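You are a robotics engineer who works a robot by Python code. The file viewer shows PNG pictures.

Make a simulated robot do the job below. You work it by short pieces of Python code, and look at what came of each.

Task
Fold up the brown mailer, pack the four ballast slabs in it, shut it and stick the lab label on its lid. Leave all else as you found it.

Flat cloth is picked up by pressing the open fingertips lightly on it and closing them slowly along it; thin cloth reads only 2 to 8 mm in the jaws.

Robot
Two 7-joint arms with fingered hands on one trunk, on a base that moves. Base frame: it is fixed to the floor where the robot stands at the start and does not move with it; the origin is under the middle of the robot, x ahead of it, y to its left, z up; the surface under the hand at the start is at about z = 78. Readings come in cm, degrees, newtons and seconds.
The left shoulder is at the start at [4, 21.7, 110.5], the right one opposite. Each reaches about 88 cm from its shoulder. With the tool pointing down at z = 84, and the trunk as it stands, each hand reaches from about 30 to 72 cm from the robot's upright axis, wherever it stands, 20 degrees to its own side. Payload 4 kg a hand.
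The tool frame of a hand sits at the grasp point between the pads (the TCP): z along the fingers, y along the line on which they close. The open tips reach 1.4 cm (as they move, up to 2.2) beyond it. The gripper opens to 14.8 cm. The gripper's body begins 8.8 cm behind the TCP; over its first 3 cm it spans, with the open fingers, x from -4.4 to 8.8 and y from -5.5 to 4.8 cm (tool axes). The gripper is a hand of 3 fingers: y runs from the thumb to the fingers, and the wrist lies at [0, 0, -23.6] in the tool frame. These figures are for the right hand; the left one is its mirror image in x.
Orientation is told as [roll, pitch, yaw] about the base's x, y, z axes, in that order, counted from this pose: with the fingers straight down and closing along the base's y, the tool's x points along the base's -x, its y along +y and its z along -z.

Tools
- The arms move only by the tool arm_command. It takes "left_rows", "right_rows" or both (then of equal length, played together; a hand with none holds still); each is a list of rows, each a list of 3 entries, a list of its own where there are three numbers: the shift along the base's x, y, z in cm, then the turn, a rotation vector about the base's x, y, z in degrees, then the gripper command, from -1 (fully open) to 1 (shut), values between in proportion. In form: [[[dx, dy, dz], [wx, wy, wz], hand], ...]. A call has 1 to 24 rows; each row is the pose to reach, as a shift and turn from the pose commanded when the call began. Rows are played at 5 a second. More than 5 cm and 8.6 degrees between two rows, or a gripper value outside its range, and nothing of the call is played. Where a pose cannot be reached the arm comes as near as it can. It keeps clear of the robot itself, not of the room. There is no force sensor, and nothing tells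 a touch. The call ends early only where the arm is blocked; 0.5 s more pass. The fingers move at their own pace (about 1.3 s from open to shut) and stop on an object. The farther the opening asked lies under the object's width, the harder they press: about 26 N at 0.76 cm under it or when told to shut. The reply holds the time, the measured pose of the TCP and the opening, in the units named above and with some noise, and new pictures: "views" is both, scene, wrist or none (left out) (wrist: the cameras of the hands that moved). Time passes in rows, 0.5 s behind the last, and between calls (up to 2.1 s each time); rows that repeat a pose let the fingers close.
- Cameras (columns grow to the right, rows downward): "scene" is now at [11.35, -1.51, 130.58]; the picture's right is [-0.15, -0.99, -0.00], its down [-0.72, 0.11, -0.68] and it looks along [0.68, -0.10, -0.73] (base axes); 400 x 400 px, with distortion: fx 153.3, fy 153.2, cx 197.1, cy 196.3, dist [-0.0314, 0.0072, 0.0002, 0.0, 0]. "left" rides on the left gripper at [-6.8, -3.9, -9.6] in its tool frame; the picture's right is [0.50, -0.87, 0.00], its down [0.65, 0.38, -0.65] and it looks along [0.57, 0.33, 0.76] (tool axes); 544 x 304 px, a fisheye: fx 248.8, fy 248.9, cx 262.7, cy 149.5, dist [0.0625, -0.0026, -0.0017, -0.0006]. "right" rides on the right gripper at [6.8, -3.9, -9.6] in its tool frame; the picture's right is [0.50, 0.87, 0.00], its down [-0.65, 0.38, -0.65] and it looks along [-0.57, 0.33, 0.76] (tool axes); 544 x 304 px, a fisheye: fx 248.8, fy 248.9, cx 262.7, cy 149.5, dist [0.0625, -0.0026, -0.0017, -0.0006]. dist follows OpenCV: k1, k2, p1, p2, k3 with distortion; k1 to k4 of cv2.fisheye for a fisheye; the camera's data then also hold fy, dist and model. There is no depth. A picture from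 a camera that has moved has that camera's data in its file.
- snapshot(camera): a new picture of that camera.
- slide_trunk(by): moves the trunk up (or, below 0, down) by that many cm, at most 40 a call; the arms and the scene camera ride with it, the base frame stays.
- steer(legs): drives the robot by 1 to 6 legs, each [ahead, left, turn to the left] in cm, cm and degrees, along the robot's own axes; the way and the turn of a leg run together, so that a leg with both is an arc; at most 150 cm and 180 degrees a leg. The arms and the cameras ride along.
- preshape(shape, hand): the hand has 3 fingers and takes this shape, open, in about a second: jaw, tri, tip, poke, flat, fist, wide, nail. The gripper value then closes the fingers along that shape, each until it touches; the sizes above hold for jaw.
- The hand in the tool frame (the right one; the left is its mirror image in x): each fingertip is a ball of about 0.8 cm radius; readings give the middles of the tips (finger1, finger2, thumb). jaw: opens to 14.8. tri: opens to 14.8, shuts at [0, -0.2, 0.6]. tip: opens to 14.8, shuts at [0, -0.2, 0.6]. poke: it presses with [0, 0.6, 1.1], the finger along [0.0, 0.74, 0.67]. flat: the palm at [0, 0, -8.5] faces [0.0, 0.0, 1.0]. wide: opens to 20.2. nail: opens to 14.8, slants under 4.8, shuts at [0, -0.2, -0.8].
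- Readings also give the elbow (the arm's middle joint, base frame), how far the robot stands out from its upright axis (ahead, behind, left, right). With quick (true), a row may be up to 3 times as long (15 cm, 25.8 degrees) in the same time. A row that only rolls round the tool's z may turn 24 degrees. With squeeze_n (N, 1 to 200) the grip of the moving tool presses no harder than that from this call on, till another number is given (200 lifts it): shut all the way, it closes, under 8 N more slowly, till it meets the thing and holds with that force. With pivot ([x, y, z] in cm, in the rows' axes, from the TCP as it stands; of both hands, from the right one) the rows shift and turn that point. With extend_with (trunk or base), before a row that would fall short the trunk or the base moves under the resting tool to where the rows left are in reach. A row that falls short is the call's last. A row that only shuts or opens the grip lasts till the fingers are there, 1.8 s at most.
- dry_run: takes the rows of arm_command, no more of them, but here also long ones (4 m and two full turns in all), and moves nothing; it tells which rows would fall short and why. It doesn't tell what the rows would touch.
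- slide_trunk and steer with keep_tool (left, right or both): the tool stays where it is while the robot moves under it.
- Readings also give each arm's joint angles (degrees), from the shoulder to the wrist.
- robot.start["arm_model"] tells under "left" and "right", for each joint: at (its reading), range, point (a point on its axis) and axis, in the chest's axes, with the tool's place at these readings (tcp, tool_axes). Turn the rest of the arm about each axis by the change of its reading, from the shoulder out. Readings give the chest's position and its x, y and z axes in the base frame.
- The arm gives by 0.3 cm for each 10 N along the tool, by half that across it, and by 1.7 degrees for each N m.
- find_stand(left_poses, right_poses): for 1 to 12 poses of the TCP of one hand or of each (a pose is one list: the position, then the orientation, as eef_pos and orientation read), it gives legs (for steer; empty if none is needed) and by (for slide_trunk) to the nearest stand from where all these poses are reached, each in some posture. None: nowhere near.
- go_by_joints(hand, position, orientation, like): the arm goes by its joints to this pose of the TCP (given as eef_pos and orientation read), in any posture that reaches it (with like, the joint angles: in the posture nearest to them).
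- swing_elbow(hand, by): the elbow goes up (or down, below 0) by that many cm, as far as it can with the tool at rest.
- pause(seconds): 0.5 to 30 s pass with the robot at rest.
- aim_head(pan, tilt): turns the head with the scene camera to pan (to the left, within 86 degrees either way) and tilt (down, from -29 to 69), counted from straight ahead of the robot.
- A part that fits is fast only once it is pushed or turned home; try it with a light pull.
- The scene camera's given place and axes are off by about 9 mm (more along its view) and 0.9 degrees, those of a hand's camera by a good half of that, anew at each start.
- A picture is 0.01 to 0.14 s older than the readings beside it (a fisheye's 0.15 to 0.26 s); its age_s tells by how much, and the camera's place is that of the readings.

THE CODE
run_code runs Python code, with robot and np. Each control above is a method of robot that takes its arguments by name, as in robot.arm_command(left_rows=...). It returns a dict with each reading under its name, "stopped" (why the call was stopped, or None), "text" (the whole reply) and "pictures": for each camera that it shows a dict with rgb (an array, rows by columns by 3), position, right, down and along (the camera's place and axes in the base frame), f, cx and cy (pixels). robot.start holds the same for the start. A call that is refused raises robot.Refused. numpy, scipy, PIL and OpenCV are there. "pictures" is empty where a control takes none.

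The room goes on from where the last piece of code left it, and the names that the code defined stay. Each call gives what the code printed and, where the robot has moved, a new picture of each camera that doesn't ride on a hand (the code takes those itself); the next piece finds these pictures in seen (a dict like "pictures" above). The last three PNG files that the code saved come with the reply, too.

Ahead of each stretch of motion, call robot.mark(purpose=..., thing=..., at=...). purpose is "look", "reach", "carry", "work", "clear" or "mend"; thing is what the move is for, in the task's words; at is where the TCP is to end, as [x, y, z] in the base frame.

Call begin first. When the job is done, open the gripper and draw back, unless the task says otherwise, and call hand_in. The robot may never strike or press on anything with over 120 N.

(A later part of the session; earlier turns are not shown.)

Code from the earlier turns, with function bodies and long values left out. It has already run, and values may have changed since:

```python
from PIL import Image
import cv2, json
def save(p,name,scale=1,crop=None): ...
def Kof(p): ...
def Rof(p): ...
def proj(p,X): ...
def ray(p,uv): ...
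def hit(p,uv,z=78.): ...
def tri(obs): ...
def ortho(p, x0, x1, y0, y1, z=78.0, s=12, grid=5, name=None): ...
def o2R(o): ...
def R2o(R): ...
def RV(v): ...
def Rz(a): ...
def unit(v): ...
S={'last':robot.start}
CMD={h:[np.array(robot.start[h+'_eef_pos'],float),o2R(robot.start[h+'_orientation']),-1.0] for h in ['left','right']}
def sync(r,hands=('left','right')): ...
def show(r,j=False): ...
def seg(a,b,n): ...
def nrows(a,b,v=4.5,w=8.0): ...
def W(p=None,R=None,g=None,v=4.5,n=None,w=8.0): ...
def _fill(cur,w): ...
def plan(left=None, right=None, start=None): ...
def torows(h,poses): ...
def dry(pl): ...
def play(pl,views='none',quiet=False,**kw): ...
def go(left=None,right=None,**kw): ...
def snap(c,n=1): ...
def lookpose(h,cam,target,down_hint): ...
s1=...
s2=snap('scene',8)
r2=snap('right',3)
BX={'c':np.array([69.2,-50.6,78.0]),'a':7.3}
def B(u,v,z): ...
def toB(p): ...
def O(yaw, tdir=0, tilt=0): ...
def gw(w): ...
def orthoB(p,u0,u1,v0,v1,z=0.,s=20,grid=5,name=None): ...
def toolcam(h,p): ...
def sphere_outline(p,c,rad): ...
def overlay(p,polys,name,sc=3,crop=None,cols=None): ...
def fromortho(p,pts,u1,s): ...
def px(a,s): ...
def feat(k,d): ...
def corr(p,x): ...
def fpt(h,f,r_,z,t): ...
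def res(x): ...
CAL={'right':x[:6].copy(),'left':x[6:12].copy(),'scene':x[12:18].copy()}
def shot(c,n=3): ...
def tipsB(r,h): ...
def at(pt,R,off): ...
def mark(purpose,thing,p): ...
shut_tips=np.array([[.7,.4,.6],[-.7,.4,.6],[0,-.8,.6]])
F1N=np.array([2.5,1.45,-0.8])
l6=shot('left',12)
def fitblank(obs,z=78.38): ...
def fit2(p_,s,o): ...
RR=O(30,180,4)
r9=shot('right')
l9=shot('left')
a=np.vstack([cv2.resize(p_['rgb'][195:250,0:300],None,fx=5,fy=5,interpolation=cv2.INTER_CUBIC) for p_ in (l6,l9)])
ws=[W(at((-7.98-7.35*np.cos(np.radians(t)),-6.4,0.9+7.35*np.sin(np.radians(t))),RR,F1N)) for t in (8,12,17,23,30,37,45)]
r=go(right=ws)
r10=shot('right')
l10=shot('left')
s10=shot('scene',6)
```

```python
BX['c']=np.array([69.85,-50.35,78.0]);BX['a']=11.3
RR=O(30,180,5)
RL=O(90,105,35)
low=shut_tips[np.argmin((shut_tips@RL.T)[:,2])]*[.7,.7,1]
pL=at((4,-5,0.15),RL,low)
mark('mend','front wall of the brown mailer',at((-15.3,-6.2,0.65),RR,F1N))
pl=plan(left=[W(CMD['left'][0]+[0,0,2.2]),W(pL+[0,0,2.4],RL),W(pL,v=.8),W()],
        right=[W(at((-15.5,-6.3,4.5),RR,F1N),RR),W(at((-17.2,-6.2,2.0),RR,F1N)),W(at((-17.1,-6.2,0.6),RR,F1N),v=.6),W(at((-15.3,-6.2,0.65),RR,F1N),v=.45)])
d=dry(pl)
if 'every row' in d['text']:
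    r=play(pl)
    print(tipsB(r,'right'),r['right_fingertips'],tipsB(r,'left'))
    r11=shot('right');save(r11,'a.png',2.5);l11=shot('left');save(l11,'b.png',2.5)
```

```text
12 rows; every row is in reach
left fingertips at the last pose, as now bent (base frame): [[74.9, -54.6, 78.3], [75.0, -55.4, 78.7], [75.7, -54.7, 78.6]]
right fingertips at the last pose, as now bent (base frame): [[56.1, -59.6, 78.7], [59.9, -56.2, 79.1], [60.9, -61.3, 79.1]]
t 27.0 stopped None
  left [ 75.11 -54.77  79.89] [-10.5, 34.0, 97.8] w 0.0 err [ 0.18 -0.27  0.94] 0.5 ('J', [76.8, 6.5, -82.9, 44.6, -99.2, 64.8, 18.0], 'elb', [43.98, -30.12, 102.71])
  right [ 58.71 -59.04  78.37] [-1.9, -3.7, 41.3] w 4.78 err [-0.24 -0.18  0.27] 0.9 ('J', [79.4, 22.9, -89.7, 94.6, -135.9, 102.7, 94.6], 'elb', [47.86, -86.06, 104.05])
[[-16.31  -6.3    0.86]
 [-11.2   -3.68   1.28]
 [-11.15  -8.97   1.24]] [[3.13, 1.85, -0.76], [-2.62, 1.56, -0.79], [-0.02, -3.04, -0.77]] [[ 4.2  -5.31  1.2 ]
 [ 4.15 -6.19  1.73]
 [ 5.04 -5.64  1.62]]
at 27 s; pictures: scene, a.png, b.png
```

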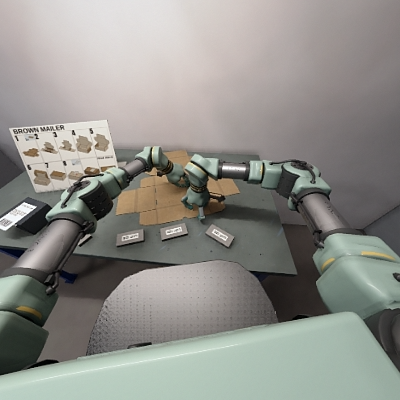

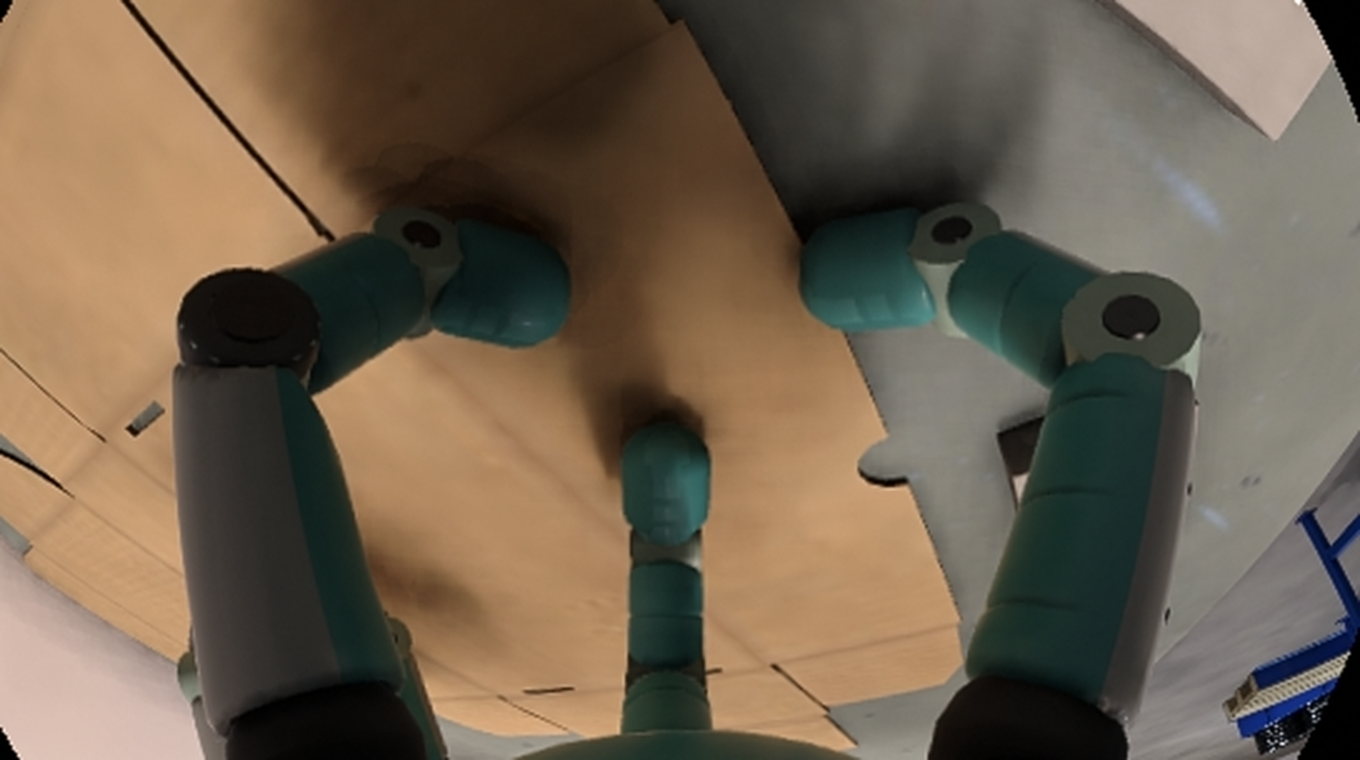

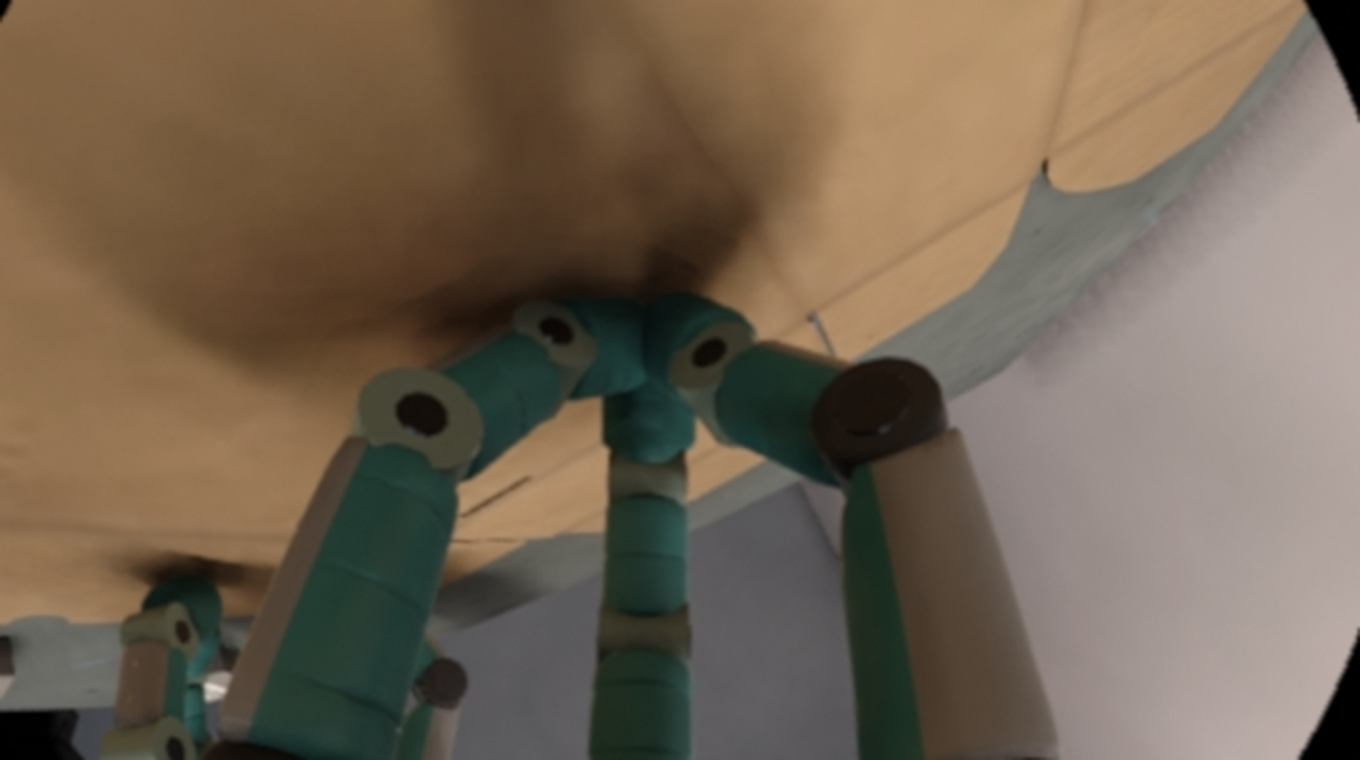

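```python
def sd_(a): return np.sin(np.radians(a))
def cd_(a): return np.cos(np.radians(a))
def fw(th,phi,pre,L=8.1,Hu=-7.62,v=-6.2):
    al=41-(phi-5)
    u=Hu-(L-pre)*cd_(th)-.8*cd_(al);z=0.3+(L-pre)*sd_(th)+.8*sd_(al)
    R=O(30,180,phi);return W(at((u,v,z),R,F1N),R)
ws=[fw(*a) for a in [(2,7,1.05),(4,10,1.05),(7,14,1.05),(11,18,1),(15,23,1),(20,28,.95),(26,33,.9),(33,37,.8)]]
mark('work','front wall of the brown mailer',ws[-1]['p'])
pl=plan(right=ws);d=dry(pl)
if 'every row' in d['text']:
    r=play(pl)
    print(tipsB(r,'right'),r['right_fingertips'])
    r12=shot('right');save(r12,'a.png',2.5);l12=shot('left');save(l12,'b.png',2.5)
```

```text
8 rows; every row is in reach
right fingertips at the last pose, as now bent (base frame): [[56.4, -59.6, 82.0], [59.8, -56.2, 85.1], [60.8, -61.3, 85.1]]
t 29.3 stopped None
  left [ 75.3  -54.69  79.8 ] [-10.7, 34.0, 97.7] w 0.0 err [ 0.37 -0.19  0.85] 0.6 ('J', [76.5, 6.4, -82.9, 44.4, -99.3, 64.3, 17.9], 'elb', [44.17, -30.4, 102.58])
  right [ 59.66 -59.03  83.61] [-20.6, -31.4, 47.3] w 4.24 err [ 0.11 -0.29  0.11] 0.2 ('J', [90.3, 27.1, -107.5, 122.1, -165.5, 93.9, 131.3], 'elb', [47.85, -88.7, 109.89])
[[-14.51  -6.6    4.46]
 [-10.99  -3.85   7.14]
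 [-10.92  -9.14   7.15]] [[2.59, 1.4, -0.77], [-2.62, 1.56, -0.79], [-0.02, -3.04, -0.77]]
at 29 s; pictures: scene, a.png, b.png
```

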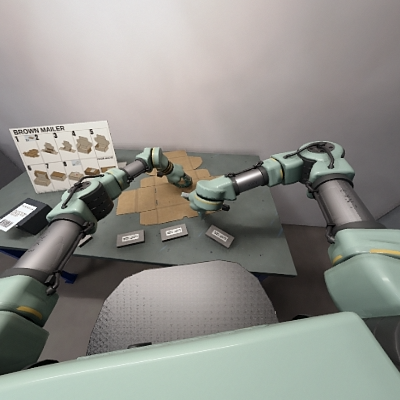

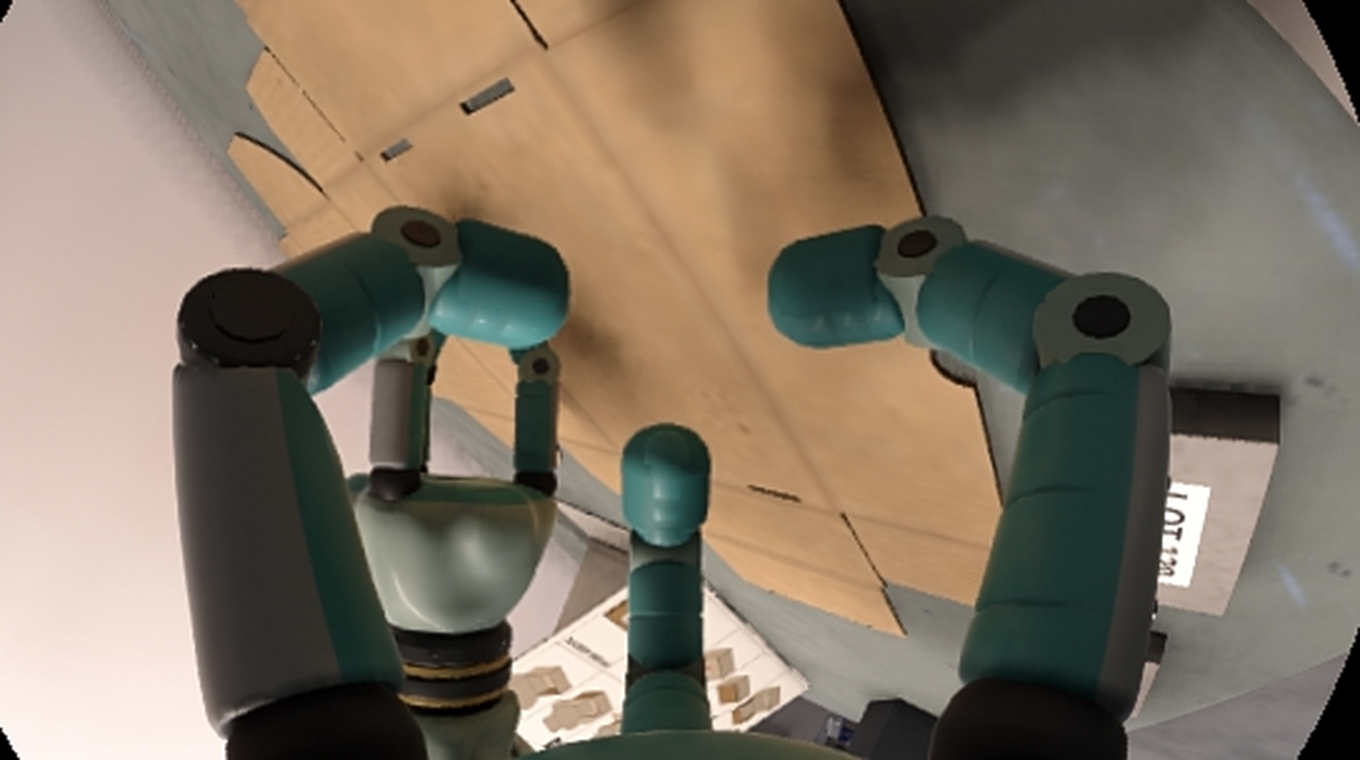

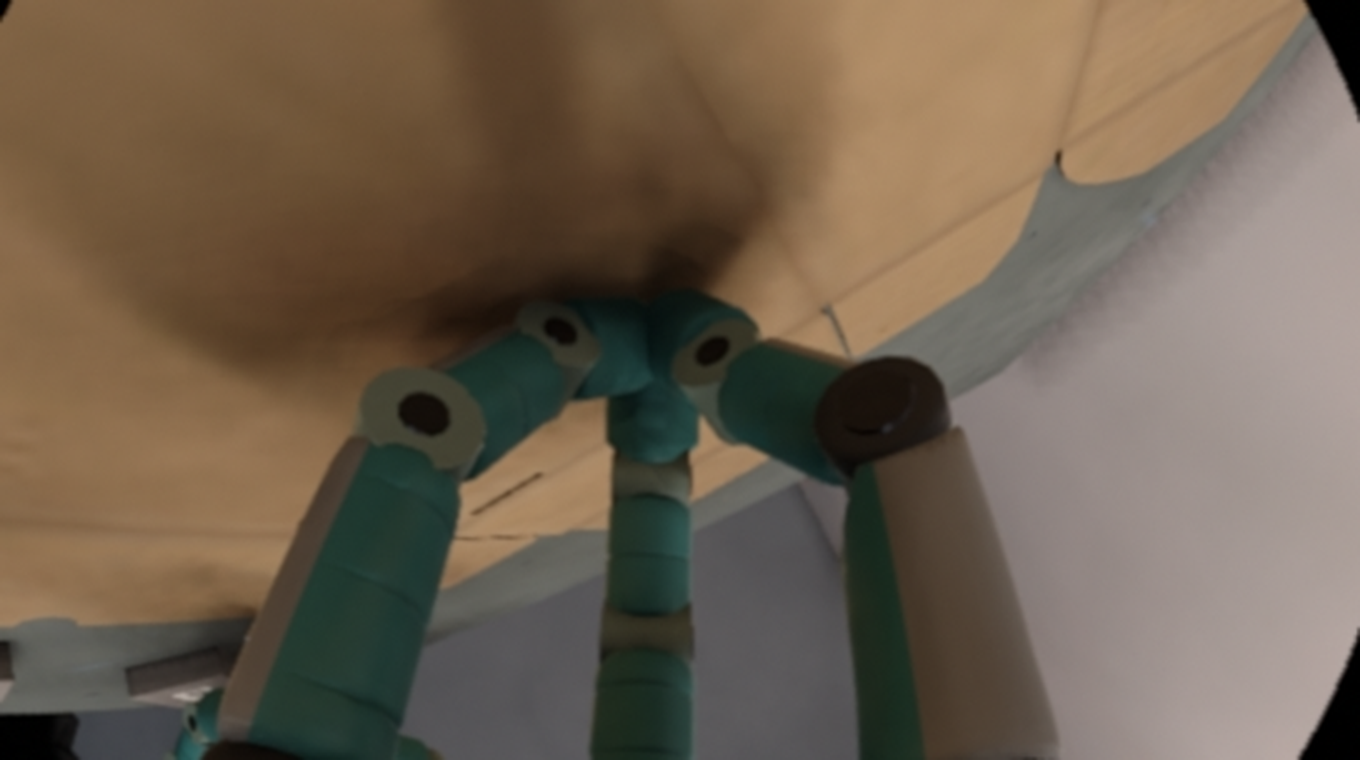

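```python
fit2(r11,2.5,dict(AR=(333,240),KR=(106,442),FER=(683,19),AL=(773,664),FEL=(958,624),OFL=(829,709),IFL=(857,744),HR=(73,494),S3L=(573,689),S4L=(524,691)))
fit2(r12,2.5,dict(AR=(547,48),S1R=(511,85),S2R=(465,109),S3R=(408,145),S4R=(384,157),KR=(362,160),AL=(843,514),IFL=(906,634),HR=(325,193),S1L=(800,499),S2L=(750,487)))
for p_,uvs in ((l11,[(812,316),(1045,160)]),(l12,[(825,308),(1058,152)])): print([toB(hit(p_,px(uv,2.5),78.3)[0]) for uv in uvs])
print(tipsB(S['last'],'left'))
```

```text
fit [ 70.01 -50.34  11.24  78.43   0.28] res [ 0.3  0.5 -0.5 -0.9 -0.1  0.1 -0.6 -0.4  1.  -0.3  0.1  1.   0.1  0.5  0.   0.8 -0.2 -1.1 -0.  -0.3]
fit [ 70.47 -50.26  11.55  78.53   0.  ] res [-0.2  0.4  0.4 -0.6 -0.6  0.2  0.6 -1.9 -0.2 -0.5  0.2 -0.5 -0.5  0.5 -0.7  1.2  2.   1.6 -0.1  0.7 -0.5 -0. ]
[array([  8.02, -12.34,   0.3 ]), array([ 16.46, -11.26,   0.3 ])]
[array([  8.69, -12.03,   0.3 ]), array([ 17.11, -11.04,   0.3 ])]
[[ 4.5  -5.34  1.27]
 [ 4.53 -6.14  1.63]
 [ 5.25 -5.6   1.53]]
at 29 s; pictures: none, as the robot has not moved
```

```python
BX['c']=np.array([70.4,-50.22,78.0]);BX['a']=11.6
RR=O(30,180,8)
mark('mend','front wall of the brown mailer',at((-16.4,-6.2,0.65),RR,F1N))
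r=go(right=[W(at((-17.2,-6.2,1.8),RR,F1N),RR),W(at((-17.1,-6.2,0.6),RR,F1N),v=.6),W(at((-16.4,-6.2,0.65),RR,F1N),v=.4)])
print(tipsB(r,'right'),r['right_fingertips'])
r=go(right=W(g=1),squeeze_n=14,quiet=True,views='wrist');pics=[r['pictures']['right']]
print(tipsB(r,'right'),r['right_fingertips'],r['time_s'])
def fw(th,phi,pre=0.1,L=8.1,Hu=-7.85,v=-6.2):
    al=44-(phi-8)
    u=Hu-(L-pre)*cd_(th)-.8*cd_(al);z=0.25+(L-pre)*sd_(th)+.8*sd_(al)
    R=O(30,180,phi);return W(at((u,v,z),R,F1N),R)
for grp in [[(2,11),(4,15),(6,19)],[(9,23),(13,27)],[(18,30),(24,30)],[(30,30),(37,30)]]:
    t=r['right_fingertips'][0]
    if np.hypot(t[0],t[1])<1.5: print('finger closed: slipped');break
    r=go(right=[fw(*a) for a in grp],quiet=True,views='wrist');pics.append(r['pictures']['right'])
    print(grp[-1],tipsB(r,'right')[0],r['right_fingertips'],r['time_s'],tipsB(r,'left')[0])
Image.fromarray(np.vstack([cv2.resize(p_['rgb'][20:260],None,fx=1.8,fy=1.8,interpolation=cv2.INTER_CUBIC) for p_ in pics])).save('a.png')
```

```text
t 31.6 stopped None
  left [ 75.3  -54.69  79.8 ] [-10.7, 34.0, 97.7] w 0.0 err [ 0.37 -0.19  0.85] 0.6 ('J', [76.5, 6.4, -82.9, 44.5, -99.3, 64.2, 17.9], 'elb', [44.17, -30.4, 102.58])
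  right [ 58.55 -59.19  78.43] [-3.7, -7.1, 41.7] w 4.27 err [ 0.05 -0.19  0.17] 0.4 ('J', [86.9, 23.5, -102.2, 99.3, -129.0, 88.7, 106.7], 'elb', [48.26, -86.63, 108.39])
[[-16.43  -6.48   0.78]
 [-12.04  -3.75   1.44]
 [-12.    -9.04   1.39]] [[2.59, 1.4, -0.77], [-2.62, 1.56, -0.79], [-0.02, -3.04, -0.77]]
[[-16.25  -6.46   0.72]
 [-13.76  -6.03   1.05]
 [-13.21  -7.06   1.14]] [[2.36, 1.26, -0.8], [-0.04, 0.38, -0.79], [-0.01, -0.79, -0.8]] 36.7
(6, 19) [-15.5   -6.43   2.15] [[1.61, 0.81, -1.03], [-0.15, 0.58, -0.77], [0.02, -0.76, -0.78]] 38.3 [ 3.9  -5.38  1.27]
(13, 27) [-14.62  -6.48   3.22] [[0.85, 0.39, -0.6], [-0.42, 0.63, -0.69], [-0.04, -0.72, -0.7]] 39.4 [ 3.89 -5.38  1.27]
finger closed: slipped
at 39 s; pictures: scene, a.png
```

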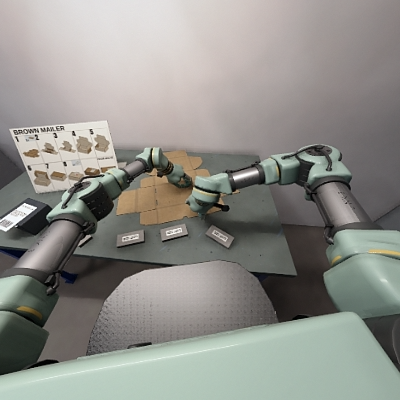

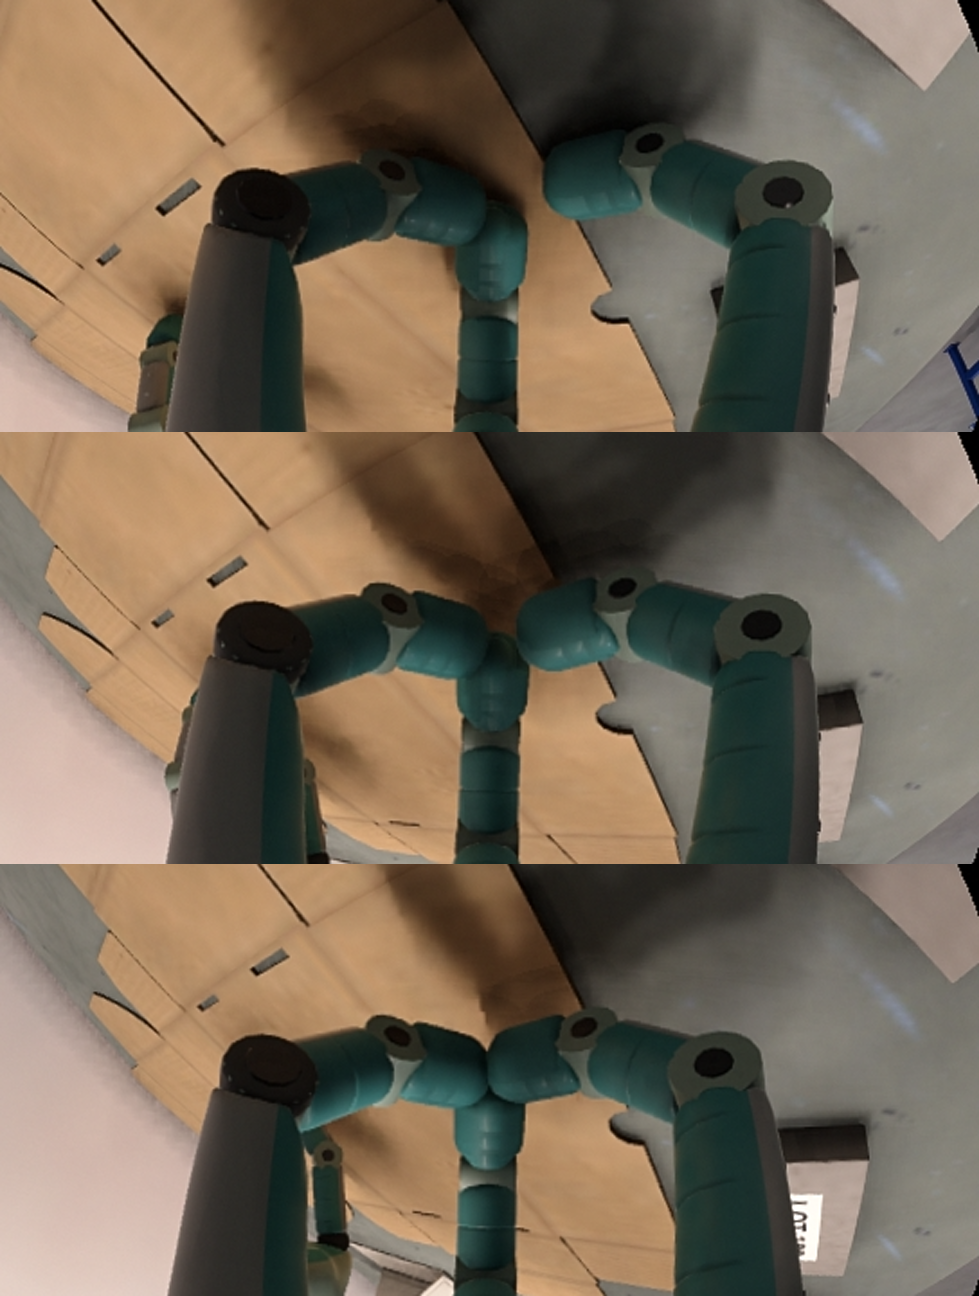

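```python
RR=O(30,180,3.5)
F1=np.array([3.3,1.9,-0.5])
mark('mend','front wall of the brown mailer',at((-17.3,-6.2,2.2),RR,F1))
r=go(right=[W(at((-17.3,-6.2,2.4),RR,F1),RR,gw(6.0)),W(n=2)],squeeze_n=200)
print(tipsB(r,'right'),r['right_fingertips'])
r14=shot('right');save(r14,'a.png',2.5)
def fingerplane(p,h,f,uv,t):
    q=corr(toolcam(h,p),CAL[h]);d=ray(q,uv)[0]
    o=fpt(h,f,0,0,t);er=fpt(h,f,1,0,t)-o;n=np.cross(er,[0,0,1]);X=q['position']+d*((o-q['position'])@n)/(d@n)
    return np.array([(X-o)@er,X[2]])
```

```text
t 41.1 stopped None
  left [ 75.29 -54.7   79.8 ] [-10.7, 34.0, 97.8] w 0.0 err [ 0.36 -0.2   0.85] 0.5 ('J', [76.5, 6.4, -82.9, 44.5, -99.3, 64.2, 17.9], 'elb', [43.82, -30.09, 102.68])
  right [ 58.43 -59.01  80.25] [-1.6, -3.0, 41.6] w 5.92 err [-0.02 -0.01  0.12] 0.2 ('J', [88.9, 22.5, -101.1, 95.7, -123.1, 92.1, 100.9], 'elb', [48.51, -85.56, 109.62])
[[-17.28  -6.21   2.08]
 [-11.52  -2.91   2.45]
 [-11.68  -9.54   2.42]] [[3.29, 1.89, -0.05], [-3.36, 1.87, -0.08], [0.09, -3.8, -0.07]]
at 41 s; pictures: scene, a.png
```

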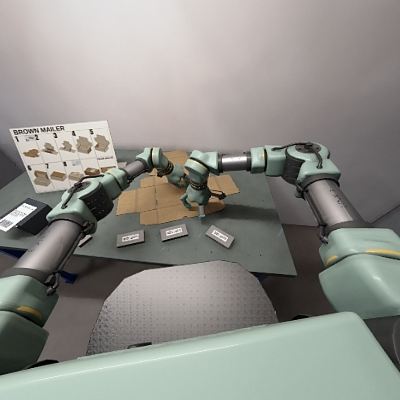

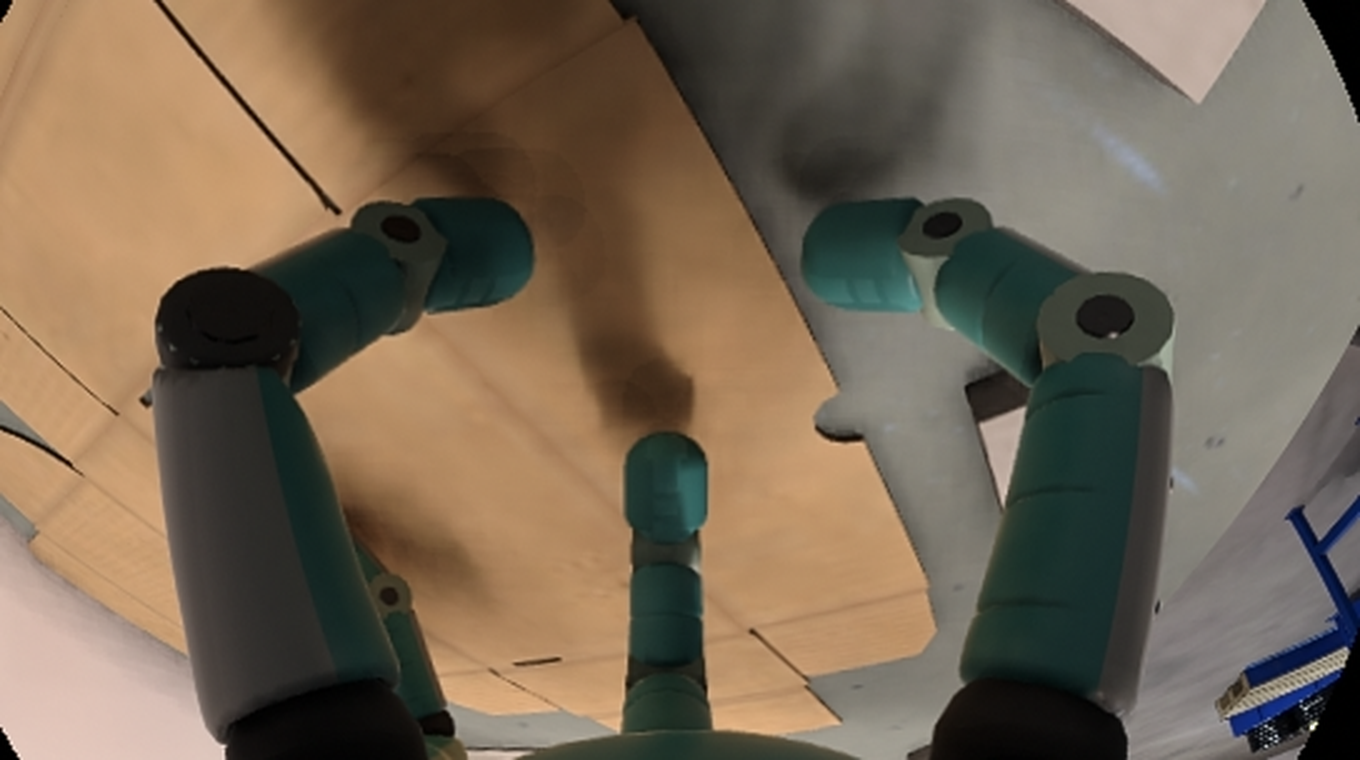

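```python
dj=fingerplane(r14,'right','f1',px((942,223),2.5),.76);print(dj,'slant',np.degrees(np.arctan2(dj[0]-3.8,-.05-dj[1])))
F1=np.array([3.29,1.89,-0.06])
r=go(right=[W(at((-17.1,-6.2,0.5),RR,F1),v=.6),W(n=1)],quiet=True)
print(tipsB(r,'right'),r['right_fingertips'])
r=go(right=[W(at((-15.4,-6.2,0.5),RR,F1),v=.4)],views='wrist');pics=[r['pictures']['right']]
print(tipsB(r,'right'),r['right_fingertips'])
r=go(right=[W(at((-15.35,-6.2,1.7),RR,F1),v=.3)],views='wrist');pics.append(r['pictures']['right'])
print(tipsB(r,'right'),r['right_fingertips'])
Image.fromarray(np.vstack([cv2.resize(p_['rgb'],None,fx=2.5,fy=2.5,interpolation=cv2.INTER_CUBIC) for p_ in pics])).save('a.png')
```

```text
[ 5.52 -1.63] slant 47.420351594252715
[[-17.01  -6.28   0.74]
 [-11.25  -2.98   1.11]
 [-11.41  -9.62   1.08]] [[3.29, 1.89, -0.05], [-3.36, 1.87, -0.08], [0.09, -3.8, -0.07]]
t 43.7 stopped None
  left [ 75.26 -54.71  79.8 ] [-10.8, 34.0, 97.7] w 0.0 err [ 0.33 -0.21  0.85] 0.6 ('J', [76.4, 6.2, -82.8, 44.1, -99.2, 64.2, 17.6], 'elb', [44.2, -30.29, 102.79])
  right [ 60.13 -58.99  79.07] [-1.5, -2.7, 41.7] w 6.05 err [-0.14 -0.37  0.4 ] 0.4 ('J', [87.5, 20.8, -101.4, 89.9, -122.3, 91.0, 97.3], 'elb', [48.74, -84.67, 108.86])
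[[-16.01  -6.62   0.97]
 [ -9.86  -3.22   1.26]
 [-10.    -9.86   1.24]] [[3.67, 2.02, -0.13], [-3.36, 1.87, -0.08], [0.09, -3.8, -0.07]]
t 45.4 stopped None
  left [ 75.29 -54.71  79.79] [-10.8, 34.0, 97.7] w 0.0 err [ 0.36 -0.21  0.84] 0.6 ('J', [76.4, 6.3, -82.9, 44.1, -99.2, 64.2, 17.6], 'elb', [44.2, -30.29, 102.79])
  right [ 60.08 -58.9   79.71] [-1.4, -2.6, 41.7] w 6.06 err [-0.24 -0.29 -0.16] 0.6 ('J', [88.3, 20.9, -101.2, 90.5, -121.8, 91.6, 97.3], 'elb', [48.74, -84.66, 109.45])
[[-15.85  -6.41   1.48]
 [ -9.89  -3.13   1.9 ]
 [ -9.95  -9.81   1.87]] [[3.46, 2.02, 0.02], [-3.36, 1.87, -0.08], [0.04, -3.88, -0.07]]
at 45 s; pictures: scene, a.png
```

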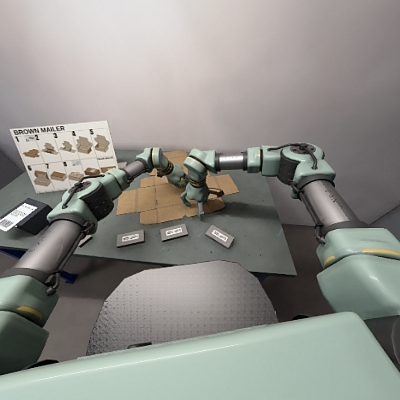

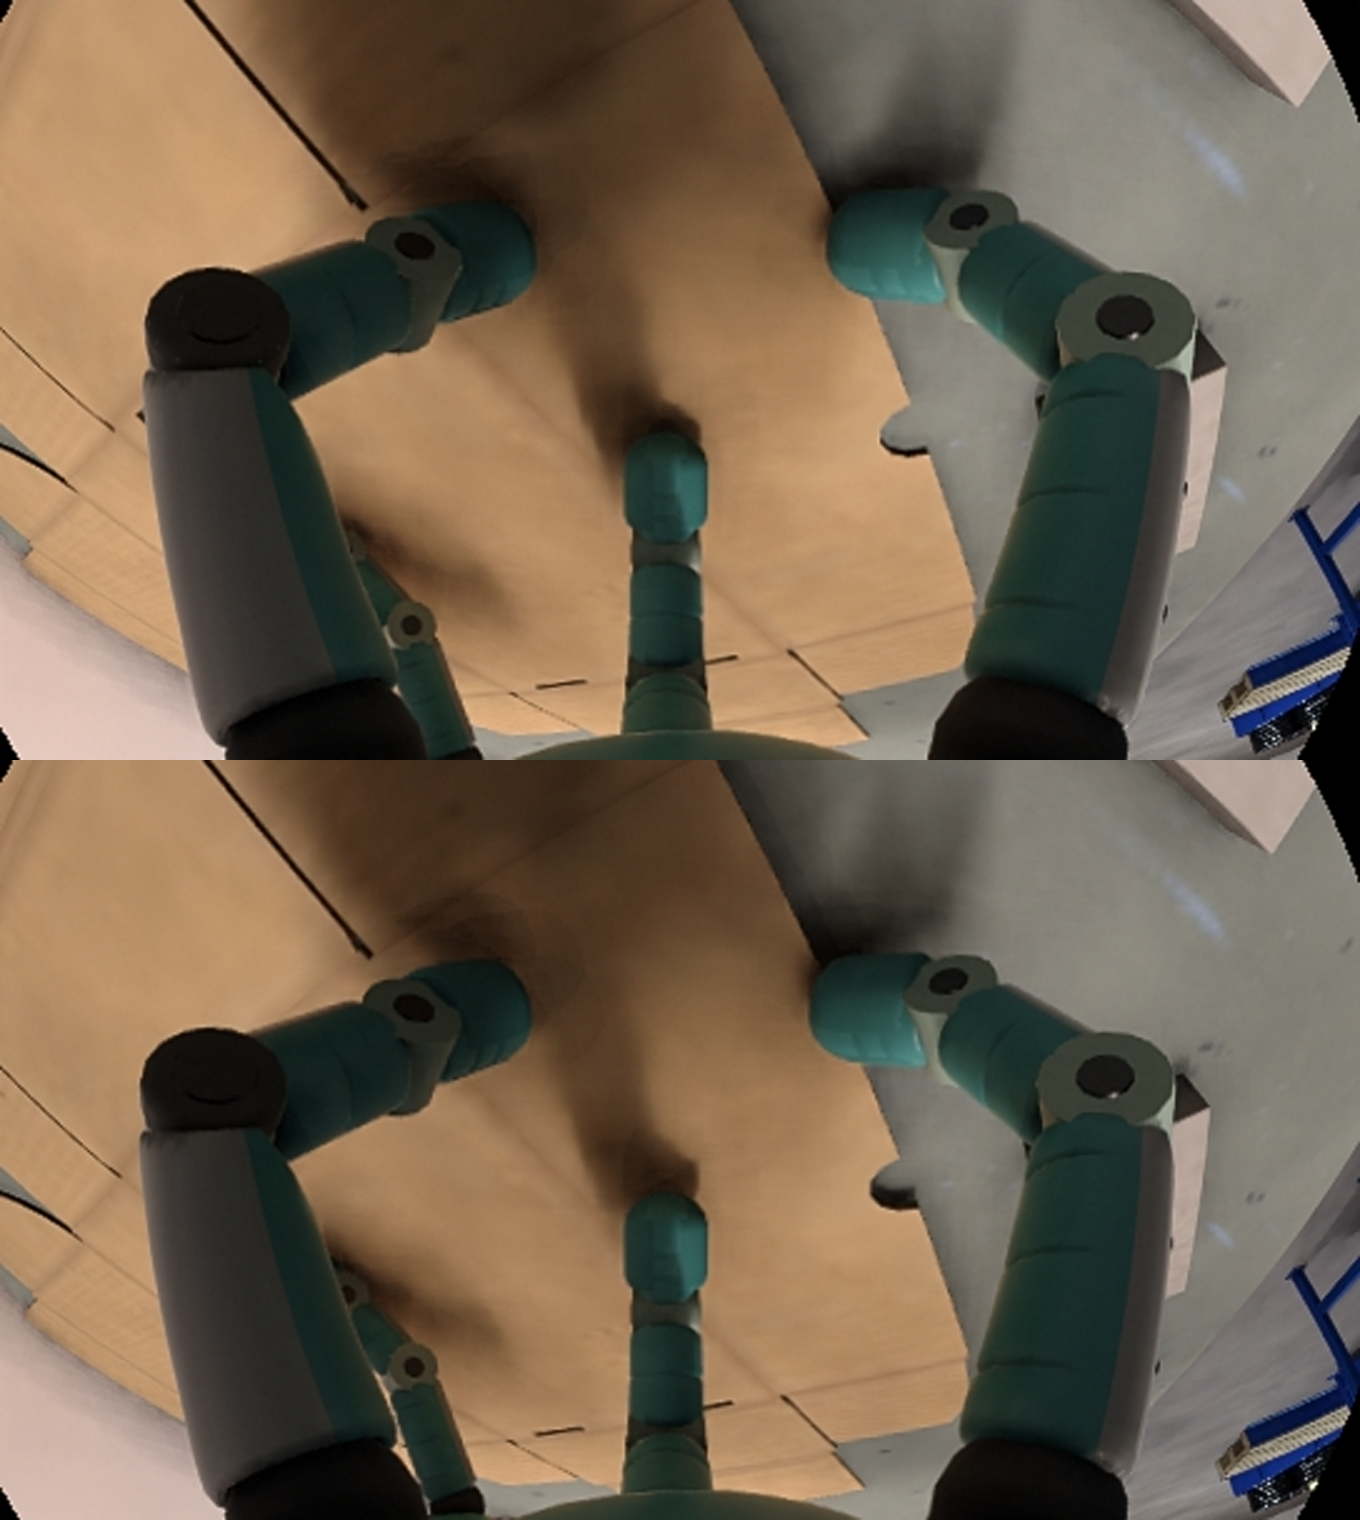

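```python
def fw(th,phi=3.5,pre=0.7,L=8.1,v=-6.2):
    R=O(30,180,phi);return W(at((-7.77-(L-pre)*cd_(th),v,1.1+(L-pre)*sd_(th)),R,F1),R)
mark('work','front wall of the brown mailer',fw(20)['p'])
r=go(right=[fw(t) for t in (6,9,12,16,20)],views='wrist');pics=[r['pictures']['right']]
print(tipsB(r,'right'),r['right_fingertips'])
save(pics[0],'a.png',2.5)
```

```text
t 46.9 stopped None
  left [ 75.32 -54.7   79.78] [-10.7, 34.1, 97.7] w 0.0 err [ 0.39 -0.2   0.83] 0.6 ('J', [76.5, 6.4, -82.9, 44.5, -99.3, 64.2, 17.9], 'elb', [44.07, -30.42, 102.61])
  right [ 61.14 -58.78  81.75] [-1.7, -3.1, 41.8] w 5.94 err [ 0.2  -0.3  -0.05] 0.2 ('J', [90.4, 20.7, -100.5, 89.4, -120.6, 93.0, 95.5], 'elb', [48.96, -84.65, 110.43])
[[-14.6   -6.55   3.64]
 [ -8.83  -3.22   3.96]
 [ -8.88  -9.92   4.09]] [[3.31, 1.89, -0.13], [-3.36, 1.87, -0.08], [0.04, -3.91, -0.23]]
at 47 s; pictures: scene, a.png
```

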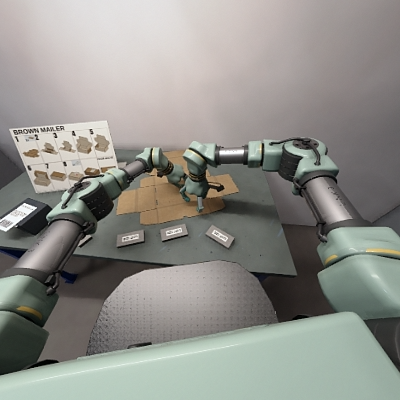

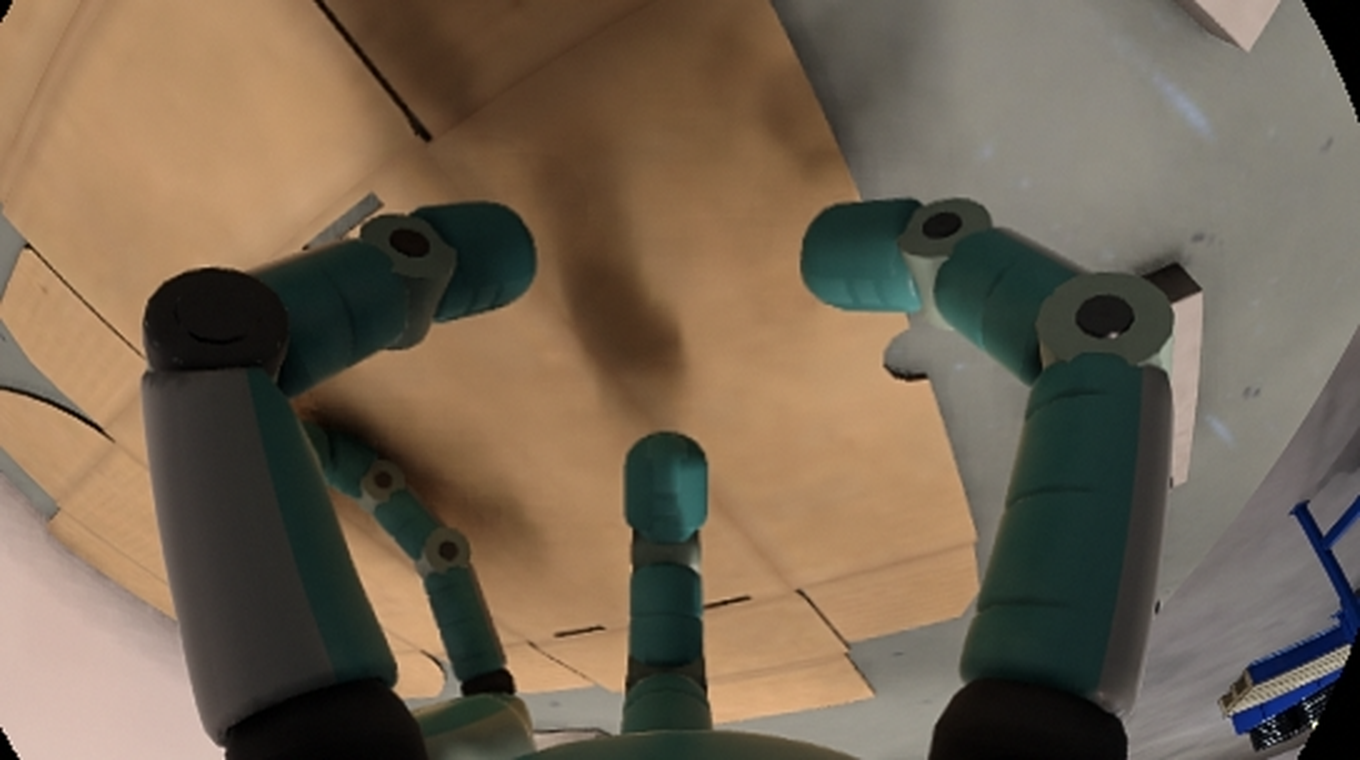

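```python
r15=shot('right')
fit2(r15,2.5,dict(AR=(429,140),S1R=(378,199),S2R=(308,252),AL=(798,590),FEL=(975,542),OFL=(846,654),IFL=(875,694),HR=(111,440),S1L=(749,599),S3L=(604,628),S4L=(555,635)))
s15=shot('scene',6);ortho(s15,25,120,-105,-5,z=78,s=12,name='a.png')
```

```text
fit [ 70.81 -50.19  11.78  78.53  -0.33] res [ 0.4  0.2  0.2 -0.3 -0.5  0.6 -0.1  0.3  0.6 -0.2  1.3 -0.7 -0.5  0.8  0.3  0.1 -0.1 -0.5 -0.9 -0.5 -0.8 -0.1]
at 47 s; pictures: a.png
```

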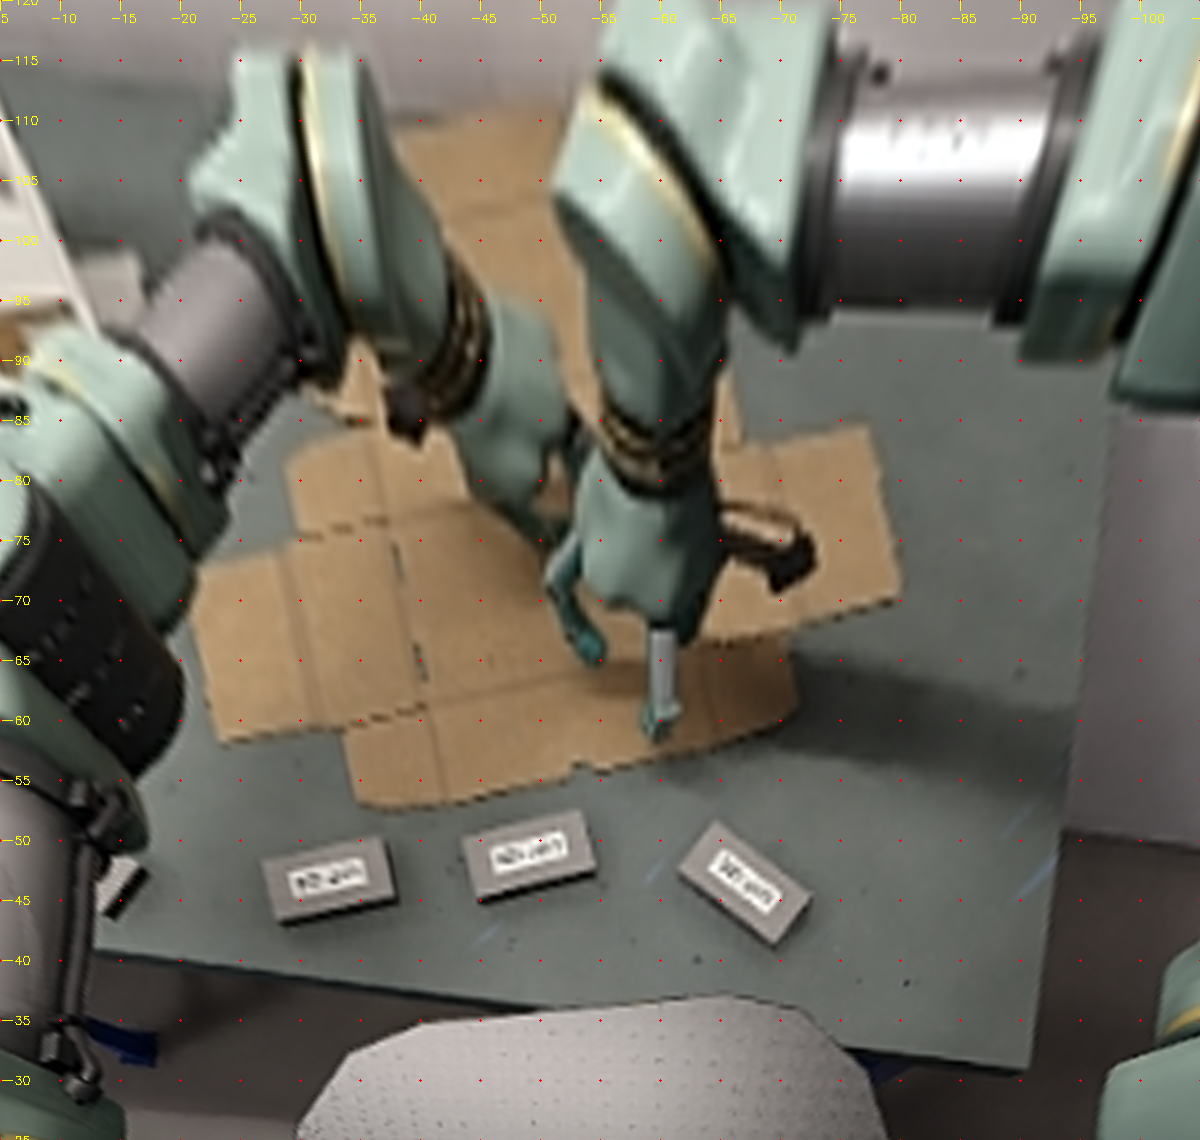

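```python
l15=shot('left',6)
Image.fromarray(np.vstack([cv2.resize(p_['rgb'][40:260,150:480],None,fx=3,fy=3,interpolation=cv2.INTER_CUBIC) for p_ in (l12,l15)])).save('a.png')
g=lambda p_,b:cv2.cvtColor(p_['rgb'],cv2.COLOR_RGB2GRAY)[b[1]:b[3],b[0]:b[2]].astype(np.float32)
for nm,b in dict(hinge=(400,45,460,95),slot=(186,185,236,222),slab=(0,240,60,285),finger=(140,145,200,185)).items():
    print(nm,[np.round(cv2.phaseCorrelate(g(a_,b),g(b_,b),cv2.createHanningWindow((b[2]-b[0],b[3]-b[1]),cv2.CV_32F))[0],2) for a_,b_ in ((l11,l12),(l12,l15))])
```

```text
hinge [array([ 5.19, -3.56]), array([ 2.69, -1.54])]
slot [array([0.12, 0.9 ]), array([ 0.96, -0.5 ])]
slab [array([2.82, 0.45]), array([0.1 , 0.54])]
finger [array([ 0.92, -0.15]), array([0.21, 0.14])]
at 47 s; pictures: a.png
```

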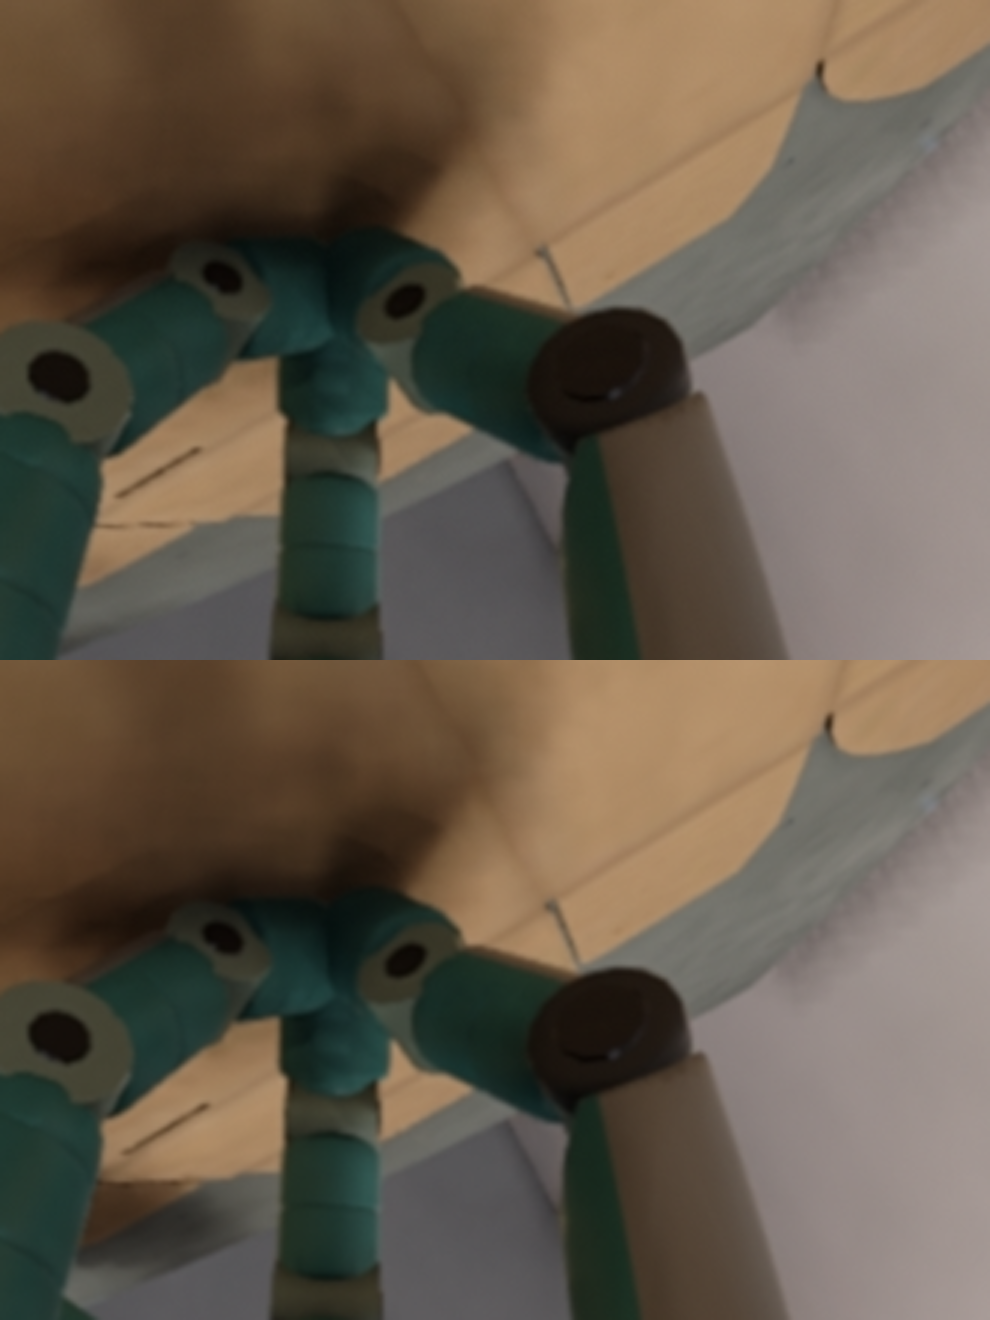

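```python
s2c=corr(s2,CAL['scene']);s1c=corr(s1,CAL['scene'])
print('wall foot',hit(s2c,px([(862,672),(940,677),(1030,680)],3),0), hit(s1c,px([(1150,612),(1198,583)],3),0))
print('table corners',hit(s2c,px([(892,824),(779,465),(400,446),(600,457)],3),78))
r2c=corr(r2,CAL['right'])
print('far right corner',tri([(s2c,px((779,465),3)),(r2c,px((44,165),3))]))
print('back edge',hit(r2c,px([(44,165),(250,183),(600,262),(900,325),(1230,428)],3),78))
save(s2,'a.png',6,(180,120,400,300))
ortho(s2c,35,60,-80,0,z=79.3,s=18,name='b.png')
```

```text
wall foot [[  98.58 -151.64    0.  ]
 [  95.44 -177.54    0.  ]
 [  92.89 -208.      0.  ]] [[  91.15 -229.71    0.  ]
 [ 101.99 -264.96    0.  ]]
table corners [[  30.98  -90.42   78.  ]
 [ 102.57 -100.64   78.  ]
 [ 113.69  -16.95   78.  ]
 [ 106.98  -62.2    78.  ]]
far right corner (array([ 103.32, -101.01,   77.58]), [0.0458180133834937, 0.045818013383498286])
back edge [[ 102.8  -100.5    78.  ]
 [ 103.66  -82.67   78.  ]
 [ 108.79  -56.6    78.  ]
 [ 110.89  -30.44   78.  ]
 [ 119.38   22.87   78.  ]]
at 47 s; pictures: a.png, b.png
```

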